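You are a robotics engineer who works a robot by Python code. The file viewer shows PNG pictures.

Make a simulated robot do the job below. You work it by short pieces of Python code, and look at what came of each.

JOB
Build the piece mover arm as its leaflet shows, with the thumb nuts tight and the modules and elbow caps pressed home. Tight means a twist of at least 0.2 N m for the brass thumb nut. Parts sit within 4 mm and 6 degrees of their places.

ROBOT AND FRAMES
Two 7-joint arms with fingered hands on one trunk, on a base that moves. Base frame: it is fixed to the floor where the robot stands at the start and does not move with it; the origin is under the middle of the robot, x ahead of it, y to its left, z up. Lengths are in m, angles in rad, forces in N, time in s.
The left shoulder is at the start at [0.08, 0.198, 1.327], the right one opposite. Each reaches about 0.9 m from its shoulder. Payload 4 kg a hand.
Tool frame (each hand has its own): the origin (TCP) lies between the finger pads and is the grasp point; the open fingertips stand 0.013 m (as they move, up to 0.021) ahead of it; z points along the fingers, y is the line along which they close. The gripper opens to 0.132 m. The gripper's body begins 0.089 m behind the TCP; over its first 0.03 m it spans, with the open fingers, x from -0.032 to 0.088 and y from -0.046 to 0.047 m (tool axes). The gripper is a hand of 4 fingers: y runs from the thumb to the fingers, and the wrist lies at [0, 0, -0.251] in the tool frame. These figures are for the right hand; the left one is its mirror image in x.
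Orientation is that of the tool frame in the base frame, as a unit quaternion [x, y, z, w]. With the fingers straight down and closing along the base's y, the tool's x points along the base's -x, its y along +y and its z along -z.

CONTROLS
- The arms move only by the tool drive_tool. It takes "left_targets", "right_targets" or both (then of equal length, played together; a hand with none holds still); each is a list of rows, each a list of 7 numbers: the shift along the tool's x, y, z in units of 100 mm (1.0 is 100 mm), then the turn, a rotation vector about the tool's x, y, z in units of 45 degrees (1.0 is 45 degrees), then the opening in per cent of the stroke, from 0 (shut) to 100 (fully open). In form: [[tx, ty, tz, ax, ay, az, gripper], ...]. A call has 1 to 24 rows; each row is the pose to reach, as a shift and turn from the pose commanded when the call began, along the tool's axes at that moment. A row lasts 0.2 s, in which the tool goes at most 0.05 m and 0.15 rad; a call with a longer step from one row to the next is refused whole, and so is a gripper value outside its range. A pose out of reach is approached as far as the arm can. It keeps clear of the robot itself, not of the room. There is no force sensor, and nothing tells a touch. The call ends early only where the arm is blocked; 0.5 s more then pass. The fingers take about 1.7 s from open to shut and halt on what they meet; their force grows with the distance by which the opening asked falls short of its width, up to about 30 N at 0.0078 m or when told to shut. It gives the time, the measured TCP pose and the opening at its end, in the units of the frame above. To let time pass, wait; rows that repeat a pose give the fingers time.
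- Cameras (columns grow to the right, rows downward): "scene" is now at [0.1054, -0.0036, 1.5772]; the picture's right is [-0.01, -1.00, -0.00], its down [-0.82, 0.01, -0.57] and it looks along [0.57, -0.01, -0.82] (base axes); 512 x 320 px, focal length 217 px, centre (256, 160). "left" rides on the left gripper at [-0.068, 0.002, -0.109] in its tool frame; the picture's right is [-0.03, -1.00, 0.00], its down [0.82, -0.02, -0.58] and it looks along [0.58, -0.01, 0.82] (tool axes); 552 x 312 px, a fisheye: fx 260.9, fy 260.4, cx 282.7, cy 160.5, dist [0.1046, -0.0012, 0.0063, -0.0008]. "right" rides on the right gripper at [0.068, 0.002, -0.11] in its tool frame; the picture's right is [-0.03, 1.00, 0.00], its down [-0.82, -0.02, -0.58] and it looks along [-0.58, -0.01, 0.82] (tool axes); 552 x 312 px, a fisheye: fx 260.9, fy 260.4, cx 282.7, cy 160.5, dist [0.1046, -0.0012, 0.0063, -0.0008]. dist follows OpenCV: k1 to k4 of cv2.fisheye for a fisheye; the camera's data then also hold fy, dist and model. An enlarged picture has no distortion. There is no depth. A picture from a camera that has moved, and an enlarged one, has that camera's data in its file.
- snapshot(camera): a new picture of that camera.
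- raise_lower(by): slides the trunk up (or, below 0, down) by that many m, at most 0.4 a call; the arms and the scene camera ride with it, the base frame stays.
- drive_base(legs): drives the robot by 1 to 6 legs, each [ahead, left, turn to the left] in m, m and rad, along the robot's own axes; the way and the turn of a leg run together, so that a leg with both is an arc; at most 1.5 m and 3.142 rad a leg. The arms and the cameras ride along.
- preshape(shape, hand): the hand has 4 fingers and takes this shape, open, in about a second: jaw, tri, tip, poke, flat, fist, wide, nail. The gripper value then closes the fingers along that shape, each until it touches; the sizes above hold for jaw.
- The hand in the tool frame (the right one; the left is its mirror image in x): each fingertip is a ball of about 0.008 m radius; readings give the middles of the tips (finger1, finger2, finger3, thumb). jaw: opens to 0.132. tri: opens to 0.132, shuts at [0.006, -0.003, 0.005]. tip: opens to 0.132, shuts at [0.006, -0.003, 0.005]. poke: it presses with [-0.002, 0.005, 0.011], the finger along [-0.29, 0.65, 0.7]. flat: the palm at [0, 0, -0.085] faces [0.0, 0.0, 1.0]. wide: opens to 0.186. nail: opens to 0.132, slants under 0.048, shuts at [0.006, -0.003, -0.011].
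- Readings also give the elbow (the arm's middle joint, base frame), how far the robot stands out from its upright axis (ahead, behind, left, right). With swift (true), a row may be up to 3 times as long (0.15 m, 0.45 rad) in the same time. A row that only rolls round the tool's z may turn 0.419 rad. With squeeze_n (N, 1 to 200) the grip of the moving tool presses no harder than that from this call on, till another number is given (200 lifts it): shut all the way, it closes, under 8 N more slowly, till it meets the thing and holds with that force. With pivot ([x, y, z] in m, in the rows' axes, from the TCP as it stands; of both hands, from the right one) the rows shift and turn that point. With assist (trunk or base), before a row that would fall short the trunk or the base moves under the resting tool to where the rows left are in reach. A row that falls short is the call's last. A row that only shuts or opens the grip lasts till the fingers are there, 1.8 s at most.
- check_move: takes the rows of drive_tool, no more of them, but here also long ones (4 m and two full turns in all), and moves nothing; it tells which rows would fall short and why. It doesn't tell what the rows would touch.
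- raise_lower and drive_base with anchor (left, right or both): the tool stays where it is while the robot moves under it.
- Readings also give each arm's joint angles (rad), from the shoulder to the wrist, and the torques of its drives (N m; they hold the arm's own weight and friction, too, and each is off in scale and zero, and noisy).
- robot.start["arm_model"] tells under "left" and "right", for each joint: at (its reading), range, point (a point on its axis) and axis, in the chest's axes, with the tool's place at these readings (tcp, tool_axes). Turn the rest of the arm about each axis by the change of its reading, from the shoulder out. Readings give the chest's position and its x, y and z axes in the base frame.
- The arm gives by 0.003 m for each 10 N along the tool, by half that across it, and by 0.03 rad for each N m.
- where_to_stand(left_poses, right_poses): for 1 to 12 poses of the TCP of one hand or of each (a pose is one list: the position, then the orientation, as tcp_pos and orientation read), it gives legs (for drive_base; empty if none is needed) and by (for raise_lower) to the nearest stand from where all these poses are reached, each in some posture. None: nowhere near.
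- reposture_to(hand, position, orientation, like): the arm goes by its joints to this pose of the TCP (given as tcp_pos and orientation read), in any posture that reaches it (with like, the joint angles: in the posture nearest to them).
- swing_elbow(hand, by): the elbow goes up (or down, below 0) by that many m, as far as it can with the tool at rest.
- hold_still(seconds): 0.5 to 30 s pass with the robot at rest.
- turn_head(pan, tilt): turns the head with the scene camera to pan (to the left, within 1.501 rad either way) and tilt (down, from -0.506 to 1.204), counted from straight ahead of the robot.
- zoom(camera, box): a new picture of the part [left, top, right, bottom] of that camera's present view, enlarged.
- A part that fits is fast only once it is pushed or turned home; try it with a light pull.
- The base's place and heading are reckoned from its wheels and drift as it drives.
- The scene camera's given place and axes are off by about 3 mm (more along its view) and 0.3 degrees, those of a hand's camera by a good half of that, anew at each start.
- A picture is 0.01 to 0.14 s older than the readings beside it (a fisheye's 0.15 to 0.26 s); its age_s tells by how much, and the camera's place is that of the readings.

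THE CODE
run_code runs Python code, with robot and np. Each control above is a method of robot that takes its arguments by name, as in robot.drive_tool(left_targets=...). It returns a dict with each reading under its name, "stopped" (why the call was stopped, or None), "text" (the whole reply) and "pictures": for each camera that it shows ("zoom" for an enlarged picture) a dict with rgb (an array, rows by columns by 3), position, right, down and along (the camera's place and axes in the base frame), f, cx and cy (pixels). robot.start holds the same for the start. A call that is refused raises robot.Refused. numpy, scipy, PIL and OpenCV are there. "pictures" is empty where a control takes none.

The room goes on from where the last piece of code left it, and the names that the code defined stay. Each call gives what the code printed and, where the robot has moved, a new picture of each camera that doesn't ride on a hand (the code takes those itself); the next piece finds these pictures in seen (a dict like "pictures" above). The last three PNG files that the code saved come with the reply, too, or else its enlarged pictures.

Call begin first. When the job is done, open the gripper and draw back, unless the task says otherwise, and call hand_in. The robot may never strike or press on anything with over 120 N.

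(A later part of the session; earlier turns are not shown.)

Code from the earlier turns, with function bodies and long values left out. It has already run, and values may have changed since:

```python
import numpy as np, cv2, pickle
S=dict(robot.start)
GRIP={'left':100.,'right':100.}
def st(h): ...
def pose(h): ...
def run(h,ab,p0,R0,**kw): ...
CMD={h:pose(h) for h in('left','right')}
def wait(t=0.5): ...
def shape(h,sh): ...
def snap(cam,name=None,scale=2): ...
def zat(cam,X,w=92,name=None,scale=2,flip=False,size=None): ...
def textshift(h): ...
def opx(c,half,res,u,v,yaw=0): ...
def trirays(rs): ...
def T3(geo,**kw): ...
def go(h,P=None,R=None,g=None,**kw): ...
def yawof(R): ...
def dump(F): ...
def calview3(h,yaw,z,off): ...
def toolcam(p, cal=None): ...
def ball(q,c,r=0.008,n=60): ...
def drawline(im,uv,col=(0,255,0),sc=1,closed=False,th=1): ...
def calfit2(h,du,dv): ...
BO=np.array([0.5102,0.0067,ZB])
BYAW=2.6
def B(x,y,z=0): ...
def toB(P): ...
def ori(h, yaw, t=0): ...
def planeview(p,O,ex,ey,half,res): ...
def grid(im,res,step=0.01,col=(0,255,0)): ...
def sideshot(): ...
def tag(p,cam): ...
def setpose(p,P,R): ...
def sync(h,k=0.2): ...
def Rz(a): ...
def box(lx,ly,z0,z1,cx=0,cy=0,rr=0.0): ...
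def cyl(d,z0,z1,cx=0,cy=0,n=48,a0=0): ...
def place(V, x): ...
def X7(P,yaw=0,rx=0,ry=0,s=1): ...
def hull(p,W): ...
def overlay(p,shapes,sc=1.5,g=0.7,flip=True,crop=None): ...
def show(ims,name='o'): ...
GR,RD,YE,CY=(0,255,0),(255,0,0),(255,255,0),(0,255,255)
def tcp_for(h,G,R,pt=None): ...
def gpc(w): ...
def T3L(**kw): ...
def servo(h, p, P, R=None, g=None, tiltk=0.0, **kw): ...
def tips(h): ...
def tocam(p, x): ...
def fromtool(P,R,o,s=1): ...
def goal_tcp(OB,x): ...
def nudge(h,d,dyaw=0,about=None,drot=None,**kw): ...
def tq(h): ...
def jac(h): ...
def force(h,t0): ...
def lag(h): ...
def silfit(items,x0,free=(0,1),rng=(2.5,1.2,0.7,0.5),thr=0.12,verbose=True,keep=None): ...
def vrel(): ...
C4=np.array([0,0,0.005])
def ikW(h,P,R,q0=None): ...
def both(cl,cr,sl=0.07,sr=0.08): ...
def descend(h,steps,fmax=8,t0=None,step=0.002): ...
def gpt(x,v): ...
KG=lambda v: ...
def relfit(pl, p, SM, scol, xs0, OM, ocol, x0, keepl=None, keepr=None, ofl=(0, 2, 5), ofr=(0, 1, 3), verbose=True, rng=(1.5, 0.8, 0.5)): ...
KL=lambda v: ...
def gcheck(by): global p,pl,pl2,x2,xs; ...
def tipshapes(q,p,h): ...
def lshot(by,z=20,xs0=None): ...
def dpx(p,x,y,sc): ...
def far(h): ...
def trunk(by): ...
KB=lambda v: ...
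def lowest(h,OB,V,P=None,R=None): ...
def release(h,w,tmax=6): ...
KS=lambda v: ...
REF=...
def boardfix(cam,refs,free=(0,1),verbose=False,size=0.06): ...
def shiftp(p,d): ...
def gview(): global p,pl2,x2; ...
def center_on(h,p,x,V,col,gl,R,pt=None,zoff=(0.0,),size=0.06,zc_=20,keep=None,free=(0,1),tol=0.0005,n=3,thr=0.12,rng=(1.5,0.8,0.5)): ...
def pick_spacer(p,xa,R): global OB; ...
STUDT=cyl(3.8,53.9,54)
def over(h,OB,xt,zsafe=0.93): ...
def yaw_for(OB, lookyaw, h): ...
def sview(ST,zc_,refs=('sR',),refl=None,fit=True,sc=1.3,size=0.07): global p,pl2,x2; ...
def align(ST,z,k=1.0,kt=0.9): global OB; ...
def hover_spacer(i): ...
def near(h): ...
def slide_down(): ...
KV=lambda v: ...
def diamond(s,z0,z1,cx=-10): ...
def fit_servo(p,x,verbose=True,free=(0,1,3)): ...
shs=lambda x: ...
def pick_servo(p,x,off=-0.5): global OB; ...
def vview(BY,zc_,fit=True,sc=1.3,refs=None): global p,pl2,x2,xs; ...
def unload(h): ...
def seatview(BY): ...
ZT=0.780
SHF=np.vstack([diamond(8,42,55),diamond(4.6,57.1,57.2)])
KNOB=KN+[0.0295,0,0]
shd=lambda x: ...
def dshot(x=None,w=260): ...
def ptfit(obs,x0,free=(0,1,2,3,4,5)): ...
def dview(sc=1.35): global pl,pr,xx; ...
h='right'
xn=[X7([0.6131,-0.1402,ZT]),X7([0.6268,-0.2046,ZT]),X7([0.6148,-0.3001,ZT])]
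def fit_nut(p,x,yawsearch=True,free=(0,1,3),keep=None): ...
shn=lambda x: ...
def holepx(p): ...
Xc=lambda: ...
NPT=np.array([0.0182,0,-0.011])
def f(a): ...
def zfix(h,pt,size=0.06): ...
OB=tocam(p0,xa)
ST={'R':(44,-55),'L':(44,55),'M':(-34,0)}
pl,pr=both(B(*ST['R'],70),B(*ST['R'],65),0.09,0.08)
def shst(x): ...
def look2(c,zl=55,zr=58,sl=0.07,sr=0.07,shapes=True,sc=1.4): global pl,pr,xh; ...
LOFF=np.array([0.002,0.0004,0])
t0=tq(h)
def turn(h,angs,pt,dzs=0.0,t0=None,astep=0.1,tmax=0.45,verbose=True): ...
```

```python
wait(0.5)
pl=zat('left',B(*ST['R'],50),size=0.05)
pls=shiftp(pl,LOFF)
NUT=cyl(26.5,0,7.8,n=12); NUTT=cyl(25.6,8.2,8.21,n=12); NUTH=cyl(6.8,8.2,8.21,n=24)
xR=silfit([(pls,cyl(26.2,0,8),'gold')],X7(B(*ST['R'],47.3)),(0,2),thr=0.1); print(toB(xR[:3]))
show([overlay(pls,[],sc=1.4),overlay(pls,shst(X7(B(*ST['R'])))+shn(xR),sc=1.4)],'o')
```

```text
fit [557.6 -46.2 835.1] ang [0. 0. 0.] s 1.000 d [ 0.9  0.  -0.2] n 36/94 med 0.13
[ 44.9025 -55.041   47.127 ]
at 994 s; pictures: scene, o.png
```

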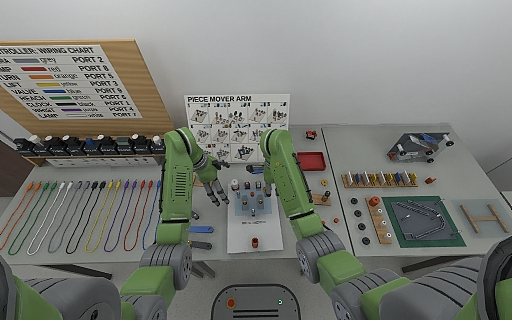

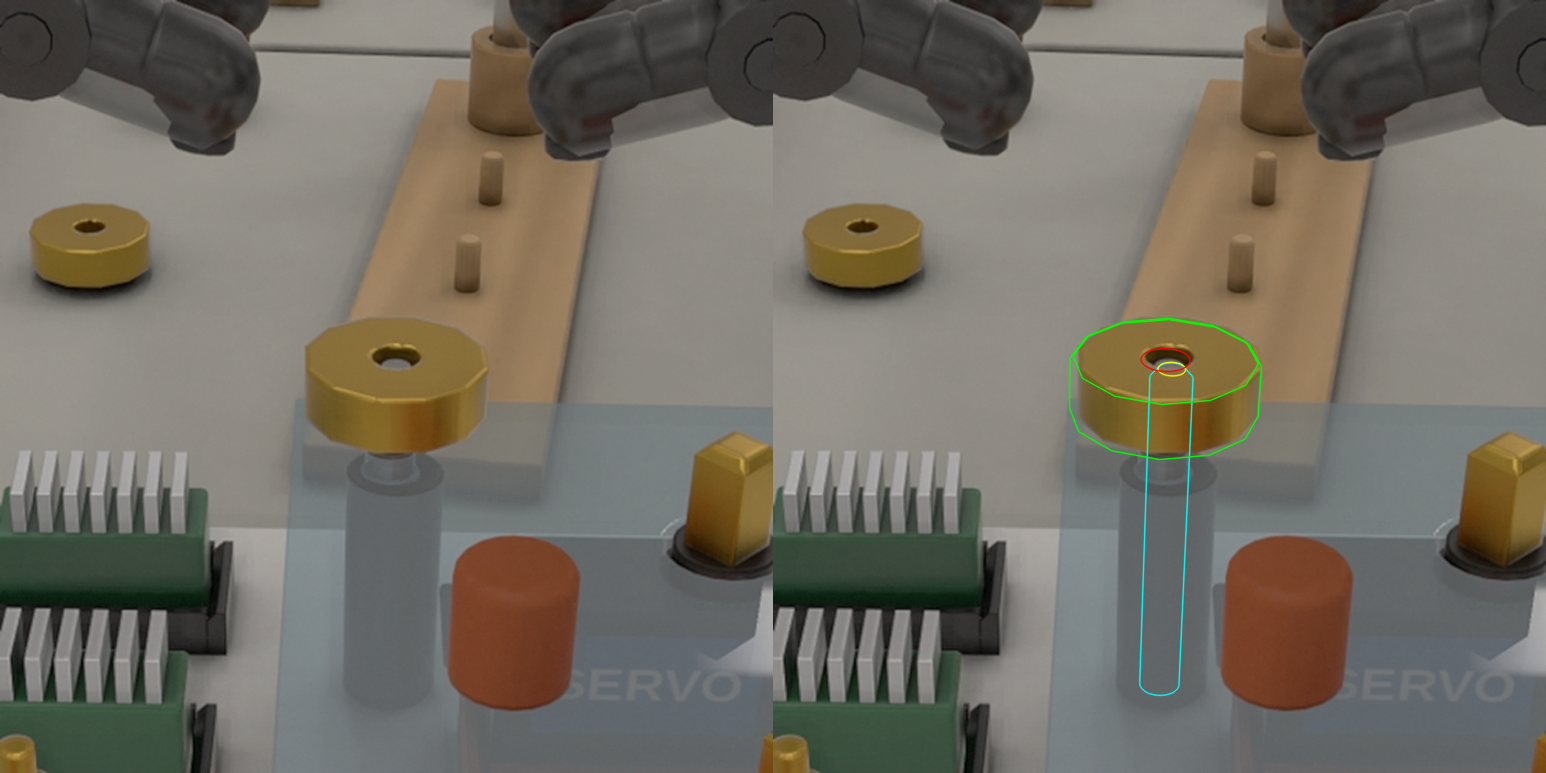

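```python
nudge(h,[0,0,0.02],step=0.02)
shape(h,'jaw'); go(h,g=gpc(0.016)); wait(0.5)
def spinto(h,c,z,dyaw,pt=C4):
    # roll the wrist by dyaw while bringing the grip point over c
    P,R=CMD[h]; n=max(1,int(np.ceil(abs(np.radians(dyaw))/0.14))); G0=P+R.apply(pt); G1=B(*c,z)
    rows=[]
    for i in range(1,n+1):
        Ri=Rz(dyaw*i/n)*R; rows.append((G0+(G1-G0)*i/n-Ri.apply(pt),Ri,GRIP[h]))
    r=run(h,rows,P,R); wait(0.5); return r
def yawof(h):
    m=pose(h)[1].as_matrix(); return np.degrees(np.arctan2(-m[0,1],m[1,1]))
spinto(h,ST['R'],90,87+BYAW); st(h)
pr=zat(h,B(*ST['R'],51),size=0.06)
NUT=cyl(26.1,0,7.7,n=12); NUTT=cyl(25.3,8.1,8.11,n=12); NUTH=cyl(6.8,8.1,8.11,n=24)
xR=fit_nut(pr,X7(B(*ST['R'],47.3))); print(toB(xR[:3]))
show([overlay(pr,[],sc=1.2),overlay(pr,shst(X7(B(*ST['R'])))+shn(xR),sc=1.2)],'o')
```

```text
right t=1002.1 [ 0.5581 -0.0472  0.8831] z [-0.004   0.0003 -1.    ] yaw 2.5 w 0.0155 q [-0.342  0.058  0.59   1.236  2.227  2.409  0.951]
fit [556.2 -46.  835.3] ang [19.5  0.   0. ] s 1.000 d [-0.  -0.3  0. ] n 78/107 med 0.08
[ 43.5521 -54.701   47.3   ]
at 1002 s; pictures: scene, o.png
```

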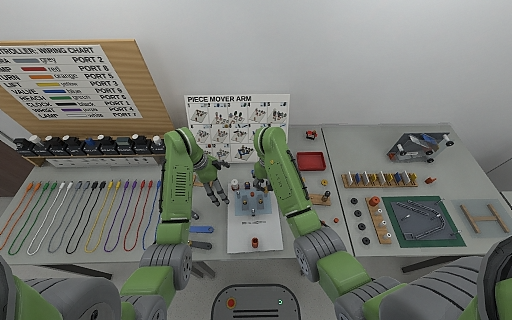

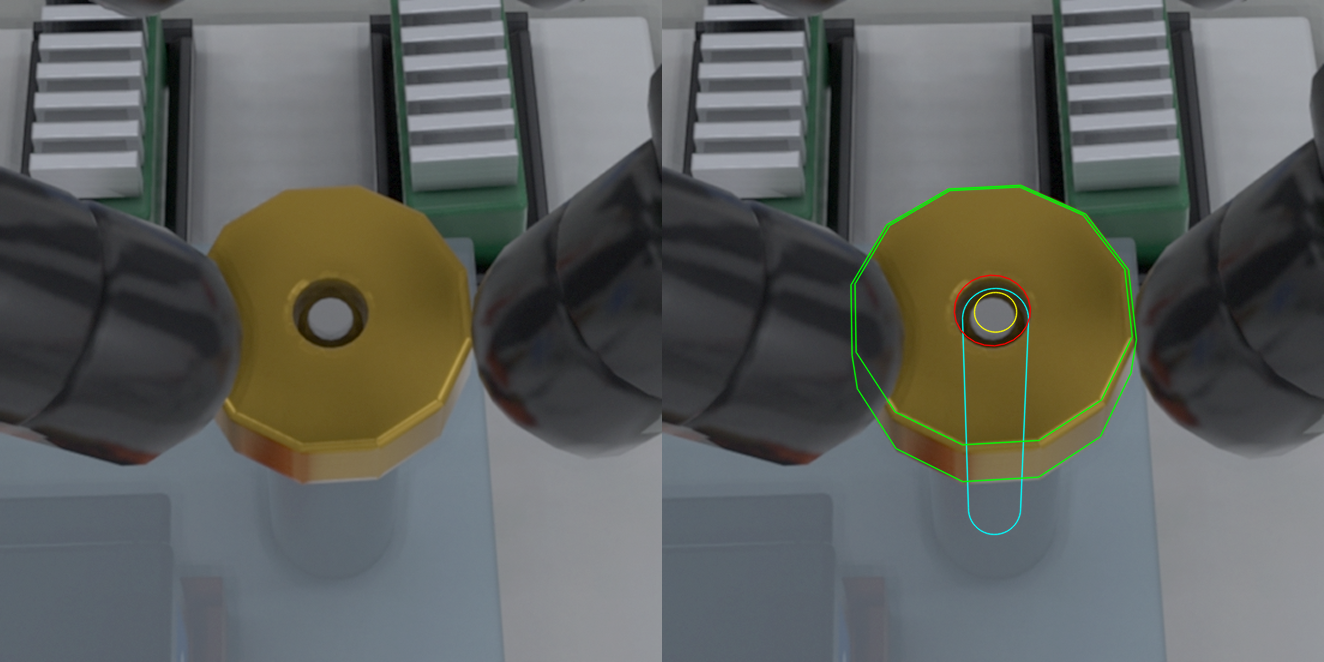

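```python
spinto(h,ST['R'],68,180+2); st(h)
def settle(h,G,pt=C4,n=2,gain=0.75):
    for i in range(n):
        P,R=pose(h); e=G-(P+R.apply(pt))
        if np.abs(e).max()<0.0007: break
        nudge(h,gain*e,step=0.003); wait(0.5)
    P,R=pose(h); print('at',toB(P+R.apply(pt)).round(1))
GR_=(43.8,-54.8)
settle(h,B(*GR_,68))
t0=tq(h)
nudge(h,[0,0,-0.0162],step=0.004); wait(0.5); settle(h,B(*GR_,51.8),n=1); print(force(h,t0).round(1),tips(h))
pl,pr=both(B(*ST['R'],52),B(*ST['R'],52),0.09,0.07)
t0=tq(h)
go(h,g=0,squeeze_n=200); wait(1.0); print(force(h,t0).round(1),tips(h))
pr2=zat(h,B(*ST['R'],52),size=0.07)
show([overlay(pl,[],sc=1.0),overlay(pr,[],sc=1.0),overlay(pr2,[],sc=1.0)],'o')
```

```text
right t=1007.7 [ 0.558  -0.0479  0.8603] z [-0.0022 -0.0039 -1.    ] yaw -175.5 w 0.0155 q [-0.342 -0.091  0.93   0.883  2.402  2.135 -2.044]
at [ 43.9 -54.1  68.4]
at [ 43.8 -55.2  52.6]
[-0.  -0.9 -1.6] [[18.2, 15.7, 5.3], [-17.6, 15.0, 4.7], [-18.6, -15.8, 5.9], [19.1, -16.1, 4.7]]
[2.3 1.6 3.7] [[17.0, 4.4, 4.2], [-18.7, 6.5, 2.2], [-17.6, -3.2, 3.4], [19.4, -3.5, 3.1]]
at 1015 s; pictures: scene, o.png
```

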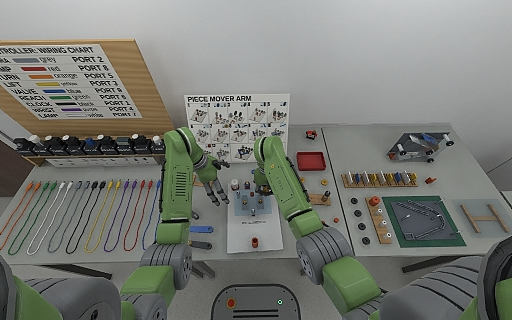

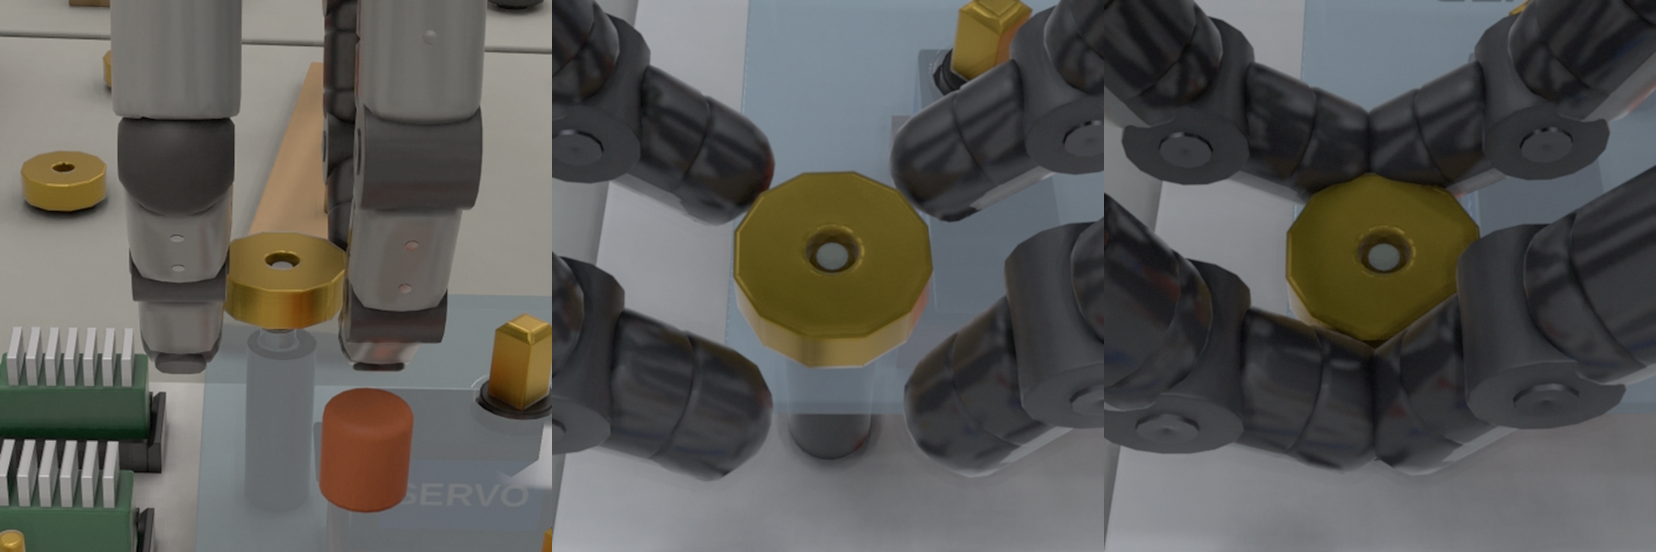

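```python
nudge(h,[0,0,-0.002],step=0.002); wait(0.5); print(force(h,t0).round(1),lag(h).round(1))
pa=zfix(h,[0,0,0.004],0.05)
turn(h,[-30]*3,C4,dzs=-0.002,t0=t0,tmax=0.35)
pb=zfix(h,[0,0,0.004],0.05); pl=zat('left',B(*ST['R'],50),size=0.05); print(tips(h))
show([overlay(pa,[],sc=1.0),overlay(pb,[],sc=1.0),overlay(shiftp(pl,LOFF),shn(xR),sc=1.0)],'o')
```

```text
[3.1 1.7 2.1] [ 2.2 -0.7  0.3]
yaw 154 pt [ 44.9 -54.4  49.3] lag [ 2.2 -0.3  0.3] dyaw 0.2 F [3.9 1.8 1. ] T7 0.02 q7 -1.49 w 0.5
yaw 125 pt [ 45. -55.  50.] lag [ 2.3 -0.9  1.1] dyaw 0.2 F [3.7 1.7 0.7] T7 0.05 q7 -0.98 w 0.4
yaw 95 pt [ 45.2 -55.3  49.9] lag [ 2.5 -1.2  1.2] dyaw 0.3 F [ 3.2 -0.9  1.7] T7 0.04 q7 -0.48 w 0.4
[[17.0, 4.4, 4.2], [-18.7, 6.5, 2.2], [-17.6, -3.2, 3.4], [19.4, -3.5, 3.1]]
at 1022 s; pictures: scene, o.png
```

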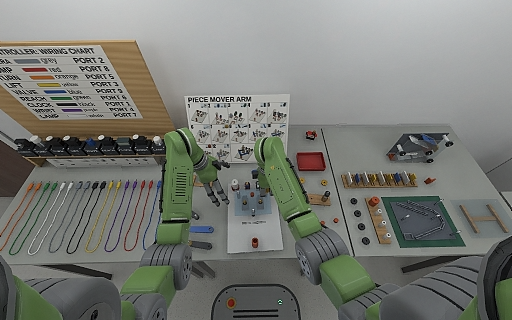

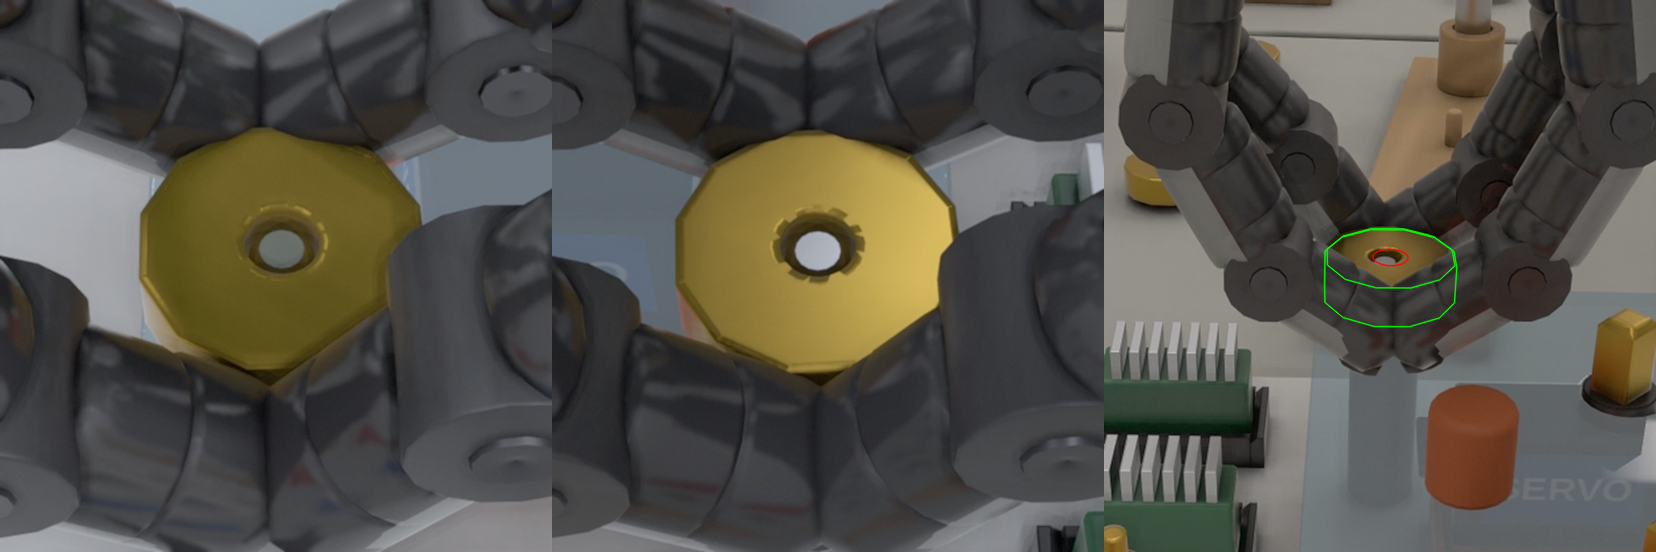

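```python
nudge(h,[0,0,-0.001],step=0.002)
turn(h,[-30]*6,C4,dzs=-0.002,t0=t0,tmax=0.35)
pb=zfix(h,[0,0,0.004],0.05); pl=zat('left',B(*ST['R'],50),size=0.05); print(tips(h))
show([overlay(pb,[],sc=1.2),overlay(shiftp(pl,LOFF),shn(xR),sc=1.2)],'o')
```

```text
yaw 65 pt [ 44.3 -55.1  48.8] lag [ 1.6 -1.1  1.3] dyaw 0.3 F [ 0.7  3.9 -3. ] T7 0.00 q7 0.04 w 0.3
yaw 35 pt [ 43.8 -56.4  50.8] lag [ 1.2 -2.3  3.4] dyaw 0.3 F [ 2.8  5.2 -3.4] T7 0.09 q7 0.55 w 0.0
yaw 5 pt [ 44.2 -58.6  49.7] lag [ 1.7 -4.5  2.5] dyaw 0.5 F [ 4.9 12.9 -3.9] T7 0.23 q7 1.05 w 0.0
yaw -25 pt [ 43.9 -59.1  50.1] lag [ 1.4 -5.   3.1] dyaw 1.0 F [ 5.6 12.8 -5.4] T7 0.62 q7 1.55 w 0.0
[[17.4, -2.4, 1.8], [-17.5, 5.7, 3.3], [-18.4, -0.9, 2.1], [16.6, -9.8, 6.5]]
at 1031 s; pictures: scene, o.png
```

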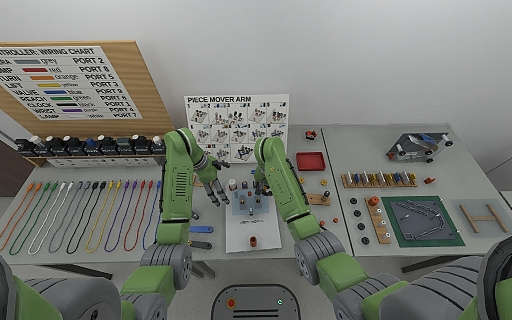

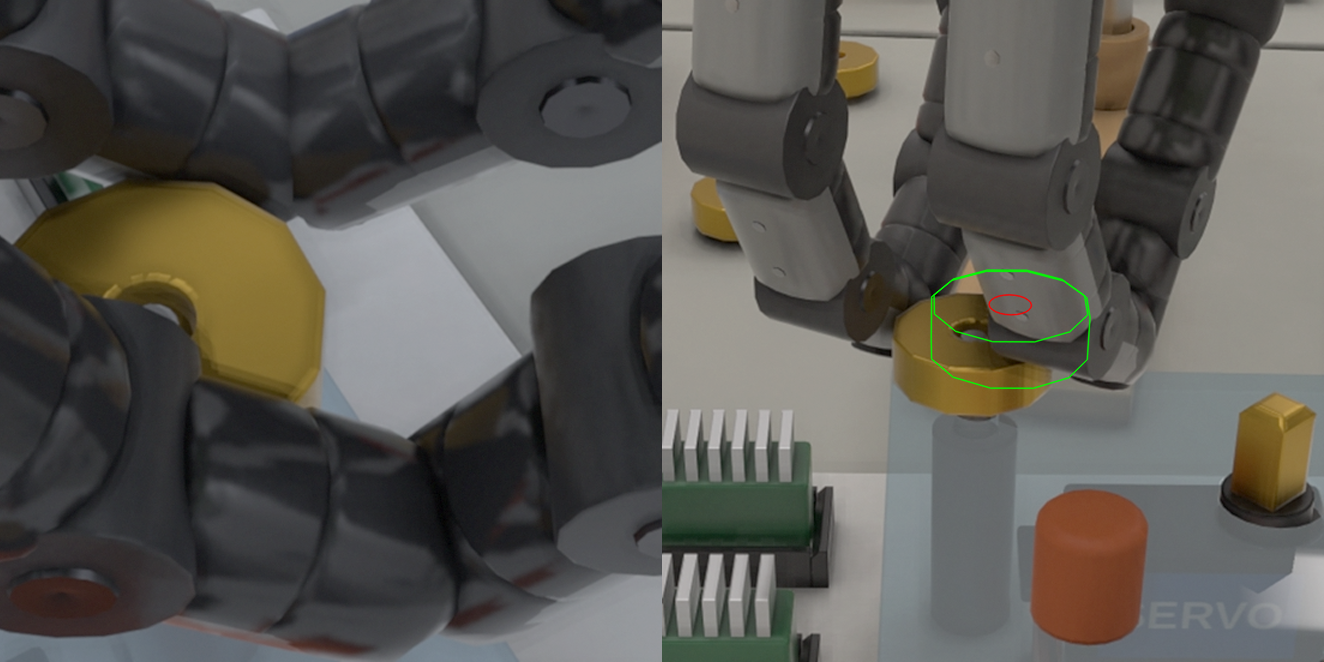

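```python
turn(h,[8],C4,t0=t0,tmax=2)
nudge(h,[0,0,0.003],step=0.002)
go(h,g=gpc(0.018),squeeze_n=8); wait(1.0); print(tips(h),force(h,t0).round(1),lag(h).round(1))
nudge(h,[0,0,0.012],step=0.003); wait(0.5); print(tips(h),force(h,t0).round(1),lag(h).round(1))
pl=zat('left',B(*ST['R'],50),size=0.05); pb=zfix(h,[0,0,0.015],0.08)
show([overlay(pb,[],sc=1.2),overlay(shiftp(pl,LOFF),shn(xR),sc=1.2)],'o')
```

```text
yaw -17 pt [ 44.5 -57.3  49.3] lag [ 2.  -3.2  2.3] dyaw 0.3 F [ 2.5  8.7 -5.2] T7 0.25 q7 1.43 w 0.0
[[17.9, 18.1, 6.1], [-18.6, 17.5, 6.6], [-17.9, -17.6, 5.1], [18.1, -16.2, 5.1]] [ 5.2 14.3 -7.3] [ 2.5 -4.5  3.5]
[[17.6, 17.6, 5.1], [-17.9, 15.3, 4.9], [-17.9, -17.6, 5.1], [18.1, -16.2, 5.1]] [-1.7  0.7 -0.2] [ 1.  -0.3 -0.5]
at 1037 s; pictures: scene, o.png
```

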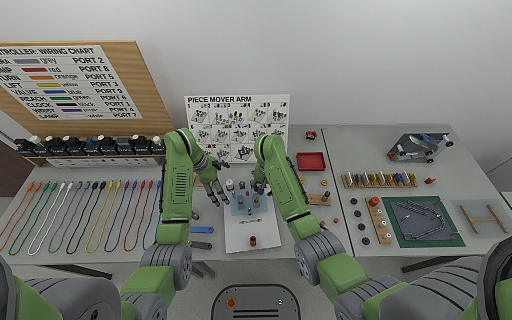

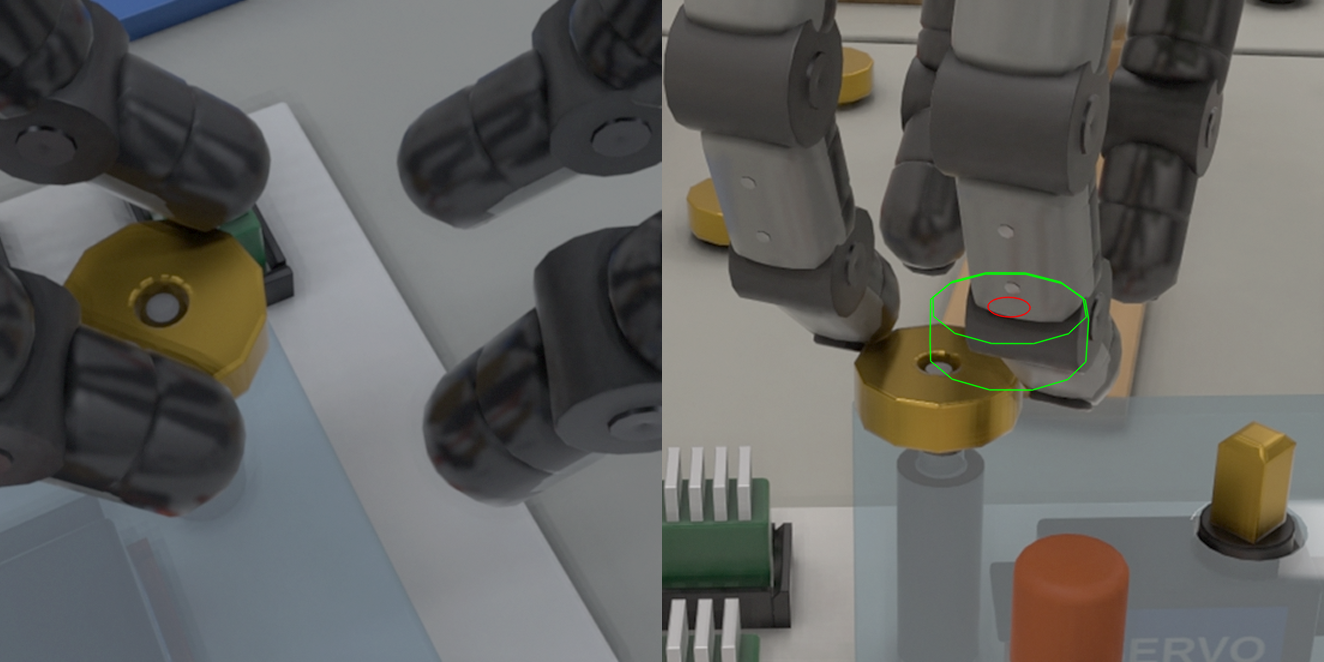

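```python
nudge(h,[0,0,0.06],step=0.02); go(h,[0.53,-0.02,0.93],ori(h,0,0),g=100,squeeze_n=200); wait(1.0); sync(h,0.4)
pr=snap(h,'r',2); pl=snap('left','l',2); zat('scene',B(-30,0,20),size=0.42,name='s',scale=2)
print(REF.keys())
```

```text
dict_keys(['valve', 'ring', 'sL', 'sR'])
at 1041 s; pictures: scene, r.png, l.png, s.png
```

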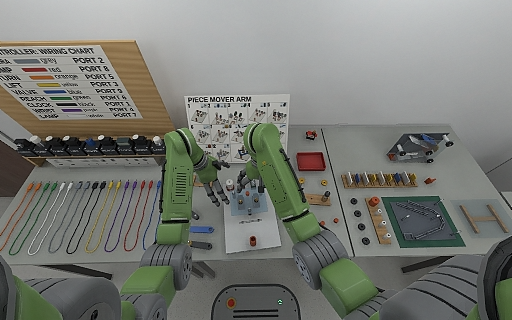

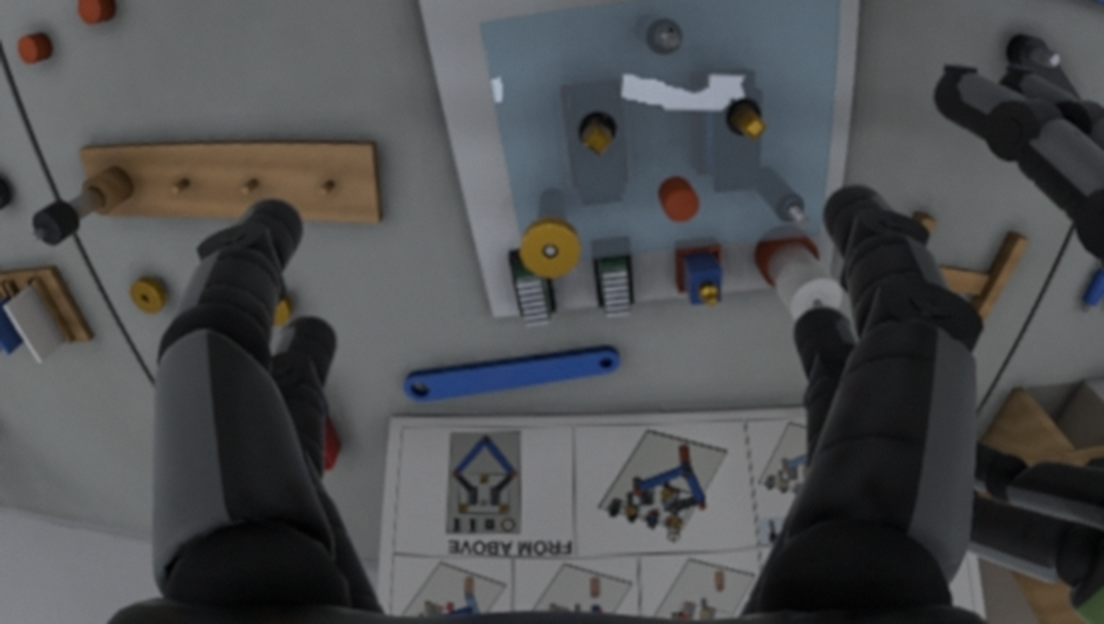

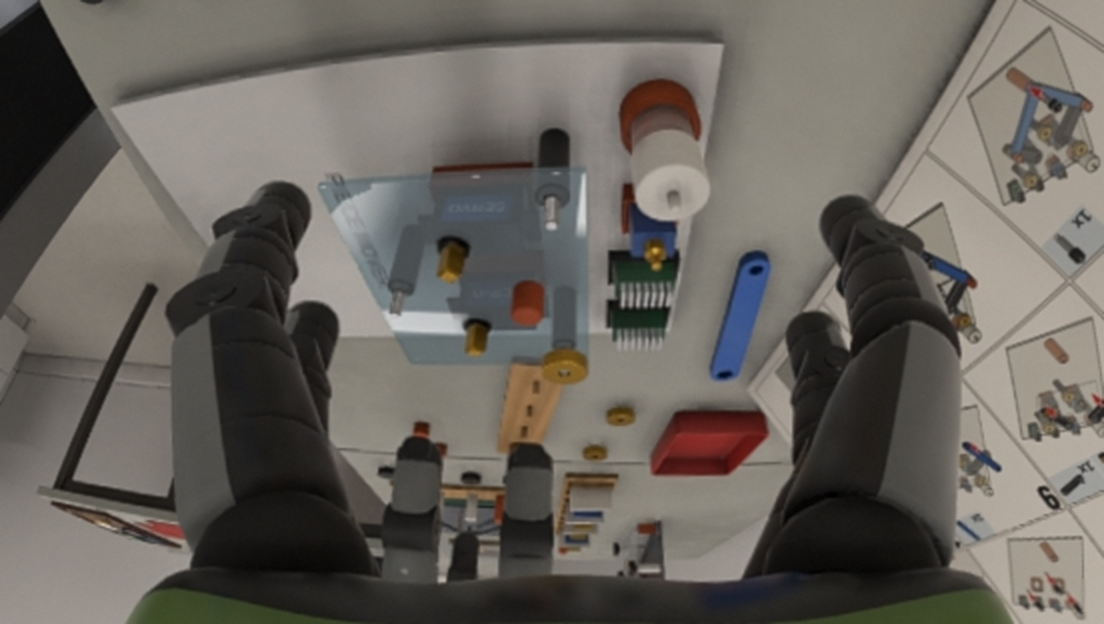

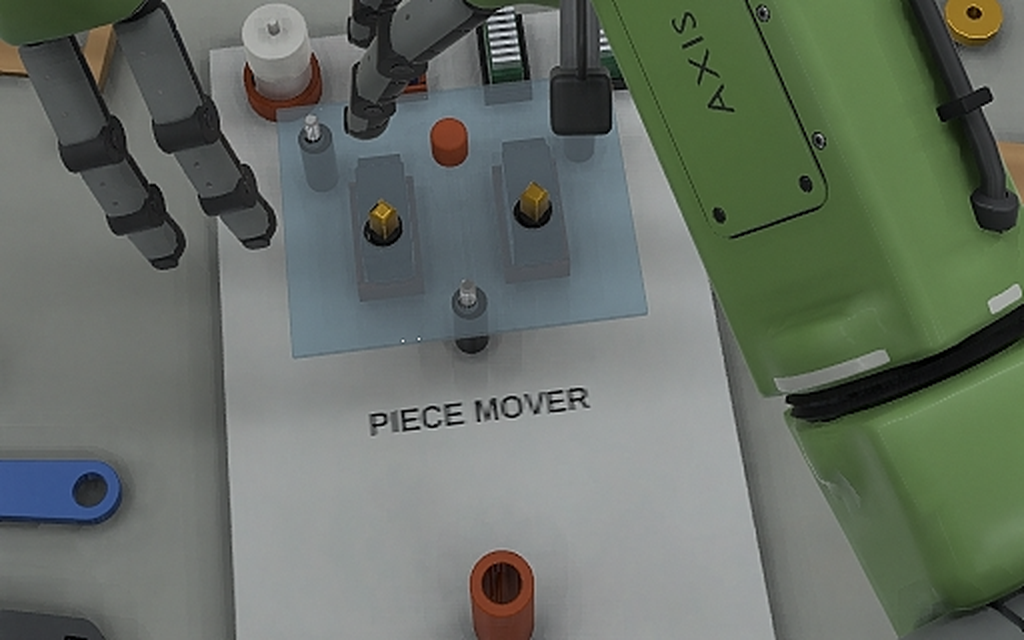

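```python
BO0=BO.copy(); BYAW0=BYAW
obs=[([44,-55,55],(pr,275,125)),([44,55,54],(pr,398.5,106.5)),([-34,0,54],(pr,333,17.5)),([0,-30,57],(pr,299,70)),([0,30,57],(pr,376.5,62.5))]
xb=ptfit(obs,X7(BO,BYAW),(0,1,3)); print(xb)
BO=xb[:3].copy(); BYAW=xb[3]
print((SHF*1000).round(1)[:4],(KNOB*1000).min(0),(KNOB*1000).max(0))
pts={'R':(44,-55,55),'L':(44,55,54),'M':(-34,0,54),'sR':(0,-30,52),'sL':(0,30,52),'k':(29.5,0,50)}
Z={k:zat(h,B(*v),size=0.04) for k,v in pts.items()}
def bsh():
    x=X7(BO,BYAW); out=[]
    for c in ST.values(): out+=[(place(STUDT+[c[0]/1000,c[1]/1000,0],x),YE),(place(cyl(6,42,53,*c),x),CY)]
    for y in(-30,30): out.append((place(SHF+[0,y/1000,0],x),GR))
    out.append((place(KNOB,x),RD)); return out
ims=[overlay(Z[k],bsh(),sc=0.9) for k in pts]
show([np.vstack([ims[i],ims[i+3]]) for i in range(3)],'o')
```

```text
res [0.2 3.8 0.3 1.  1.7]
[0.5127 0.021  0.788  7.9027 0.     0.     1.    ]
[[ -4.3   0.   42. ]
 [-10.    5.7  42. ]
 [-15.7   0.   42. ]
 [-10.   -5.7  42. ]] [22.1 -7.4  0. ] [36.9  7.4 16. ]
at 1041 s; pictures: o.png
```

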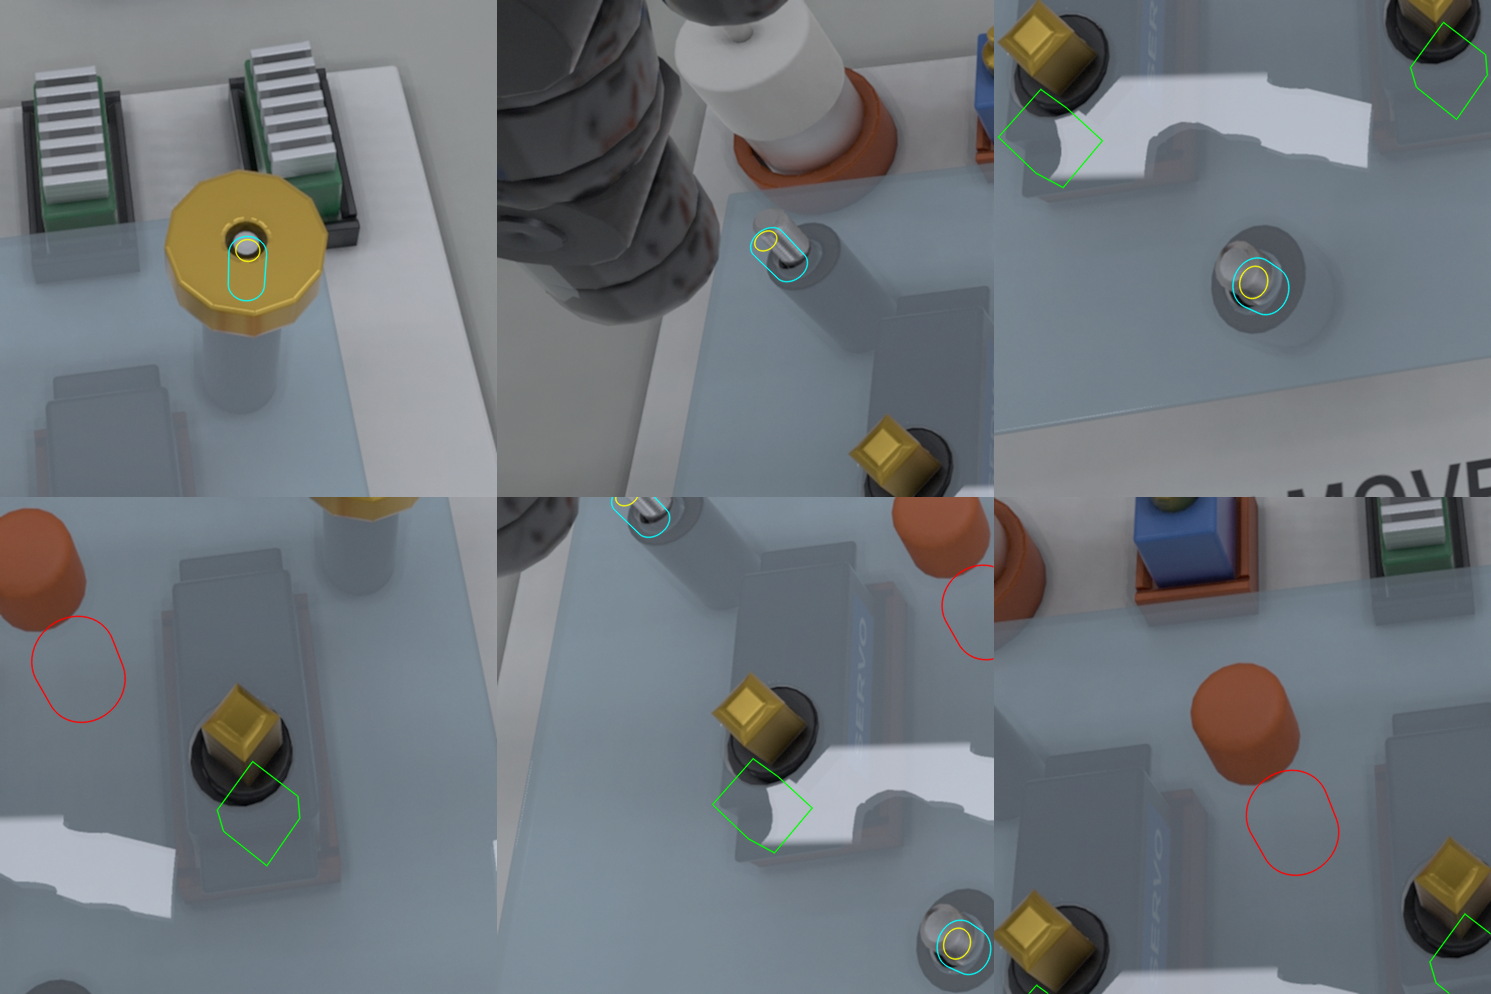

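```python
obs=[([44,-55,54],dpx(Z['R'],247,243,0.9)),([44,55,54],dpx(Z['L'],274,222,0.9)),([-34,0,54],dpx(Z['M'],243,257,0.9)),([0,-30,57.2],dpx(Z['sR'],240,218,0.9)),([0,30,57.2],dpx(Z['sL'],248,211,0.9))]
xb=ptfit(obs,X7(BO,BYAW),(0,1,3)); print(xb)
BO=xb[:3].copy(); BYAW=xb[3]
SHB=SHF+[0.010,0,0]; KNB=KNOB+[0,0,0.0405]
def bsh():
    x=X7(BO,BYAW); out=[]
    for c in ST.values(): out+=[(place(STUDT+[c[0]/1000,c[1]/1000,0],x),YE),(place(cyl(6,42,53,*c),x),CY)]
    for y in(-30,30): out.append((place(SHB+[0,y/1000,0],x),GR))
    out.append((place(KNB,x),RD)); return out
ims=[overlay(Z[k],bsh(),sc=0.9) for k in pts]
show([np.vstack([ims[i],ims[i+3]]) for i in range(3)],'o')
pl=zat('left',B(*ST['R'],50),size=0.06); pl2=zat('left',B(*ST['L'],50),size=0.05)
show([overlay(shiftp(pl,LOFF),bsh()+shn(X7(B(*ST['R'],47.3))),sc=1.3),overlay(shiftp(pl2,LOFF),bsh(),sc=1.3)],'o2')
```

```text
res [0.1 0.4 1.  0.1 0.5]
[0.5151 0.0223 0.788  6.4768 0.     0.     1.    ]
at 1041 s; pictures: o.png, o2.png
```

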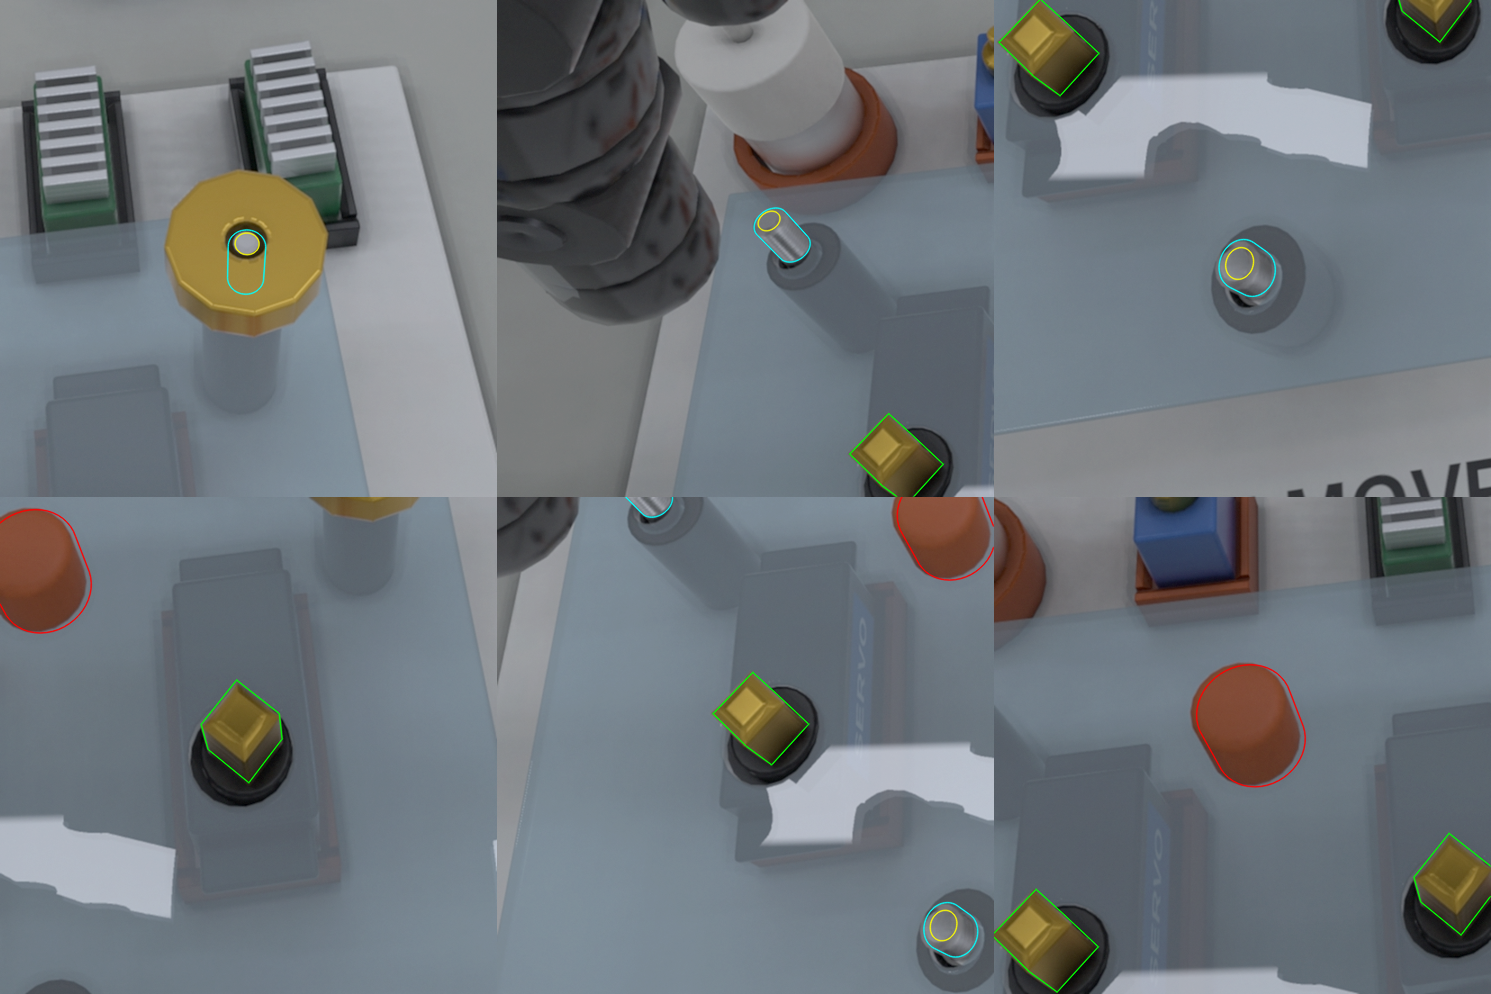

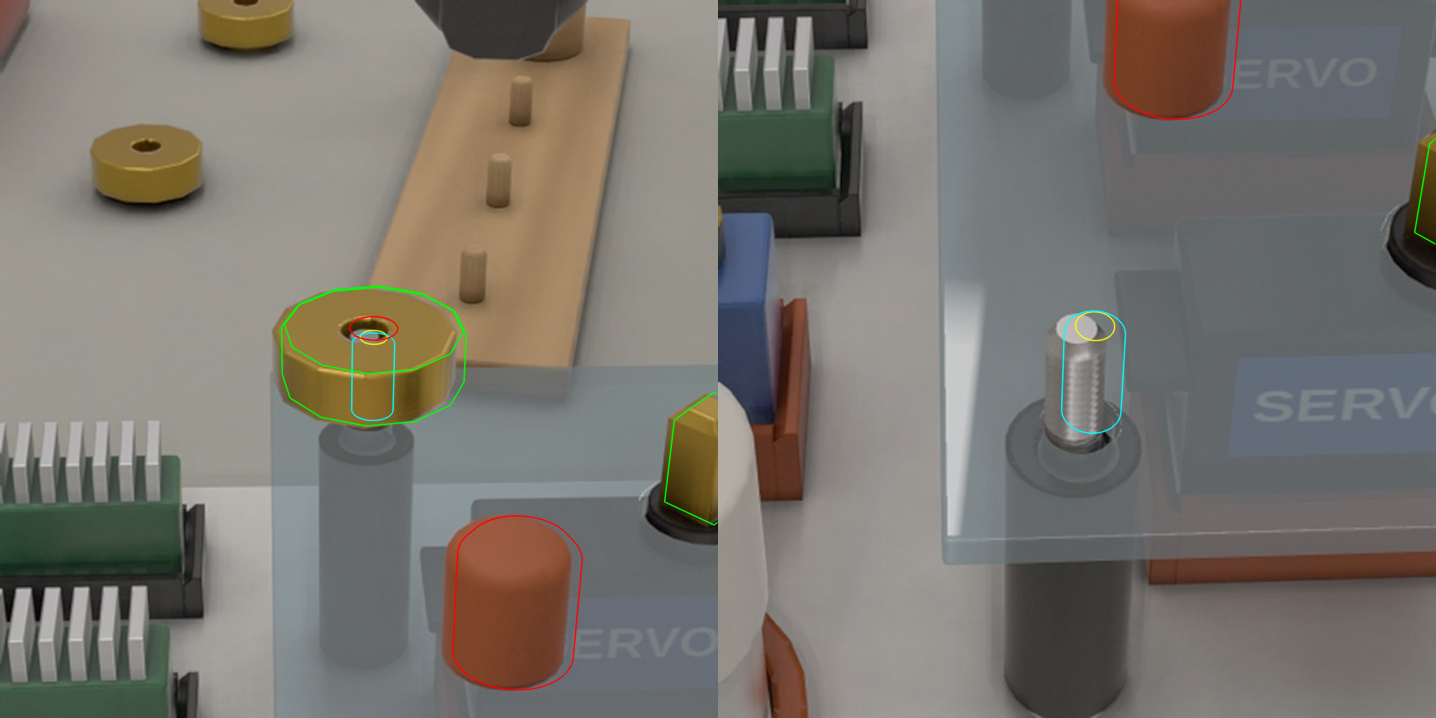

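```python
shape(h,'nail'); go(h,g=gpc(0.034))
R=ori(h,0)
go(h,tcp_for(h,gpt(xn[1],[0,0,7.5])+[0,0,0.11],R,NPT),R); go(h,tcp_for(h,gpt(xn[1],[0,0,7.5])+[0,0,0.055],R,NPT),R,step=0.02); wait(0.8); sync(h,0.4)
p=zat(h,gpt(xn[1],[0,0,7]),size=0.06); x0=xn[1].copy(); x0[2]=ZT+0.003
xa=fit_nut(p,x0); xz=silfit([(p,NUT,'gold')],xa,(0,1,2,3),rng=(0.8,0.5))
show([overlay(p,[],sc=1.2),overlay(p,shn(xa),sc=1.2)],'o'); pr=snap('right','r',2)
```

```text
fit [ 627.1 -203.9  783. ] ang [14.6  0.   0. ] s 1.000 d [ 1.2 -0.   0. ] n 80/114 med 0.07
fit [ 627.7 -203.9  781.3] ang [16.1  0.   0. ] s 1.000 d [ 0.6 -0.  -1.7] n 90/114 med 0.02
at 1048 s; pictures: scene, o.png, r.png
```

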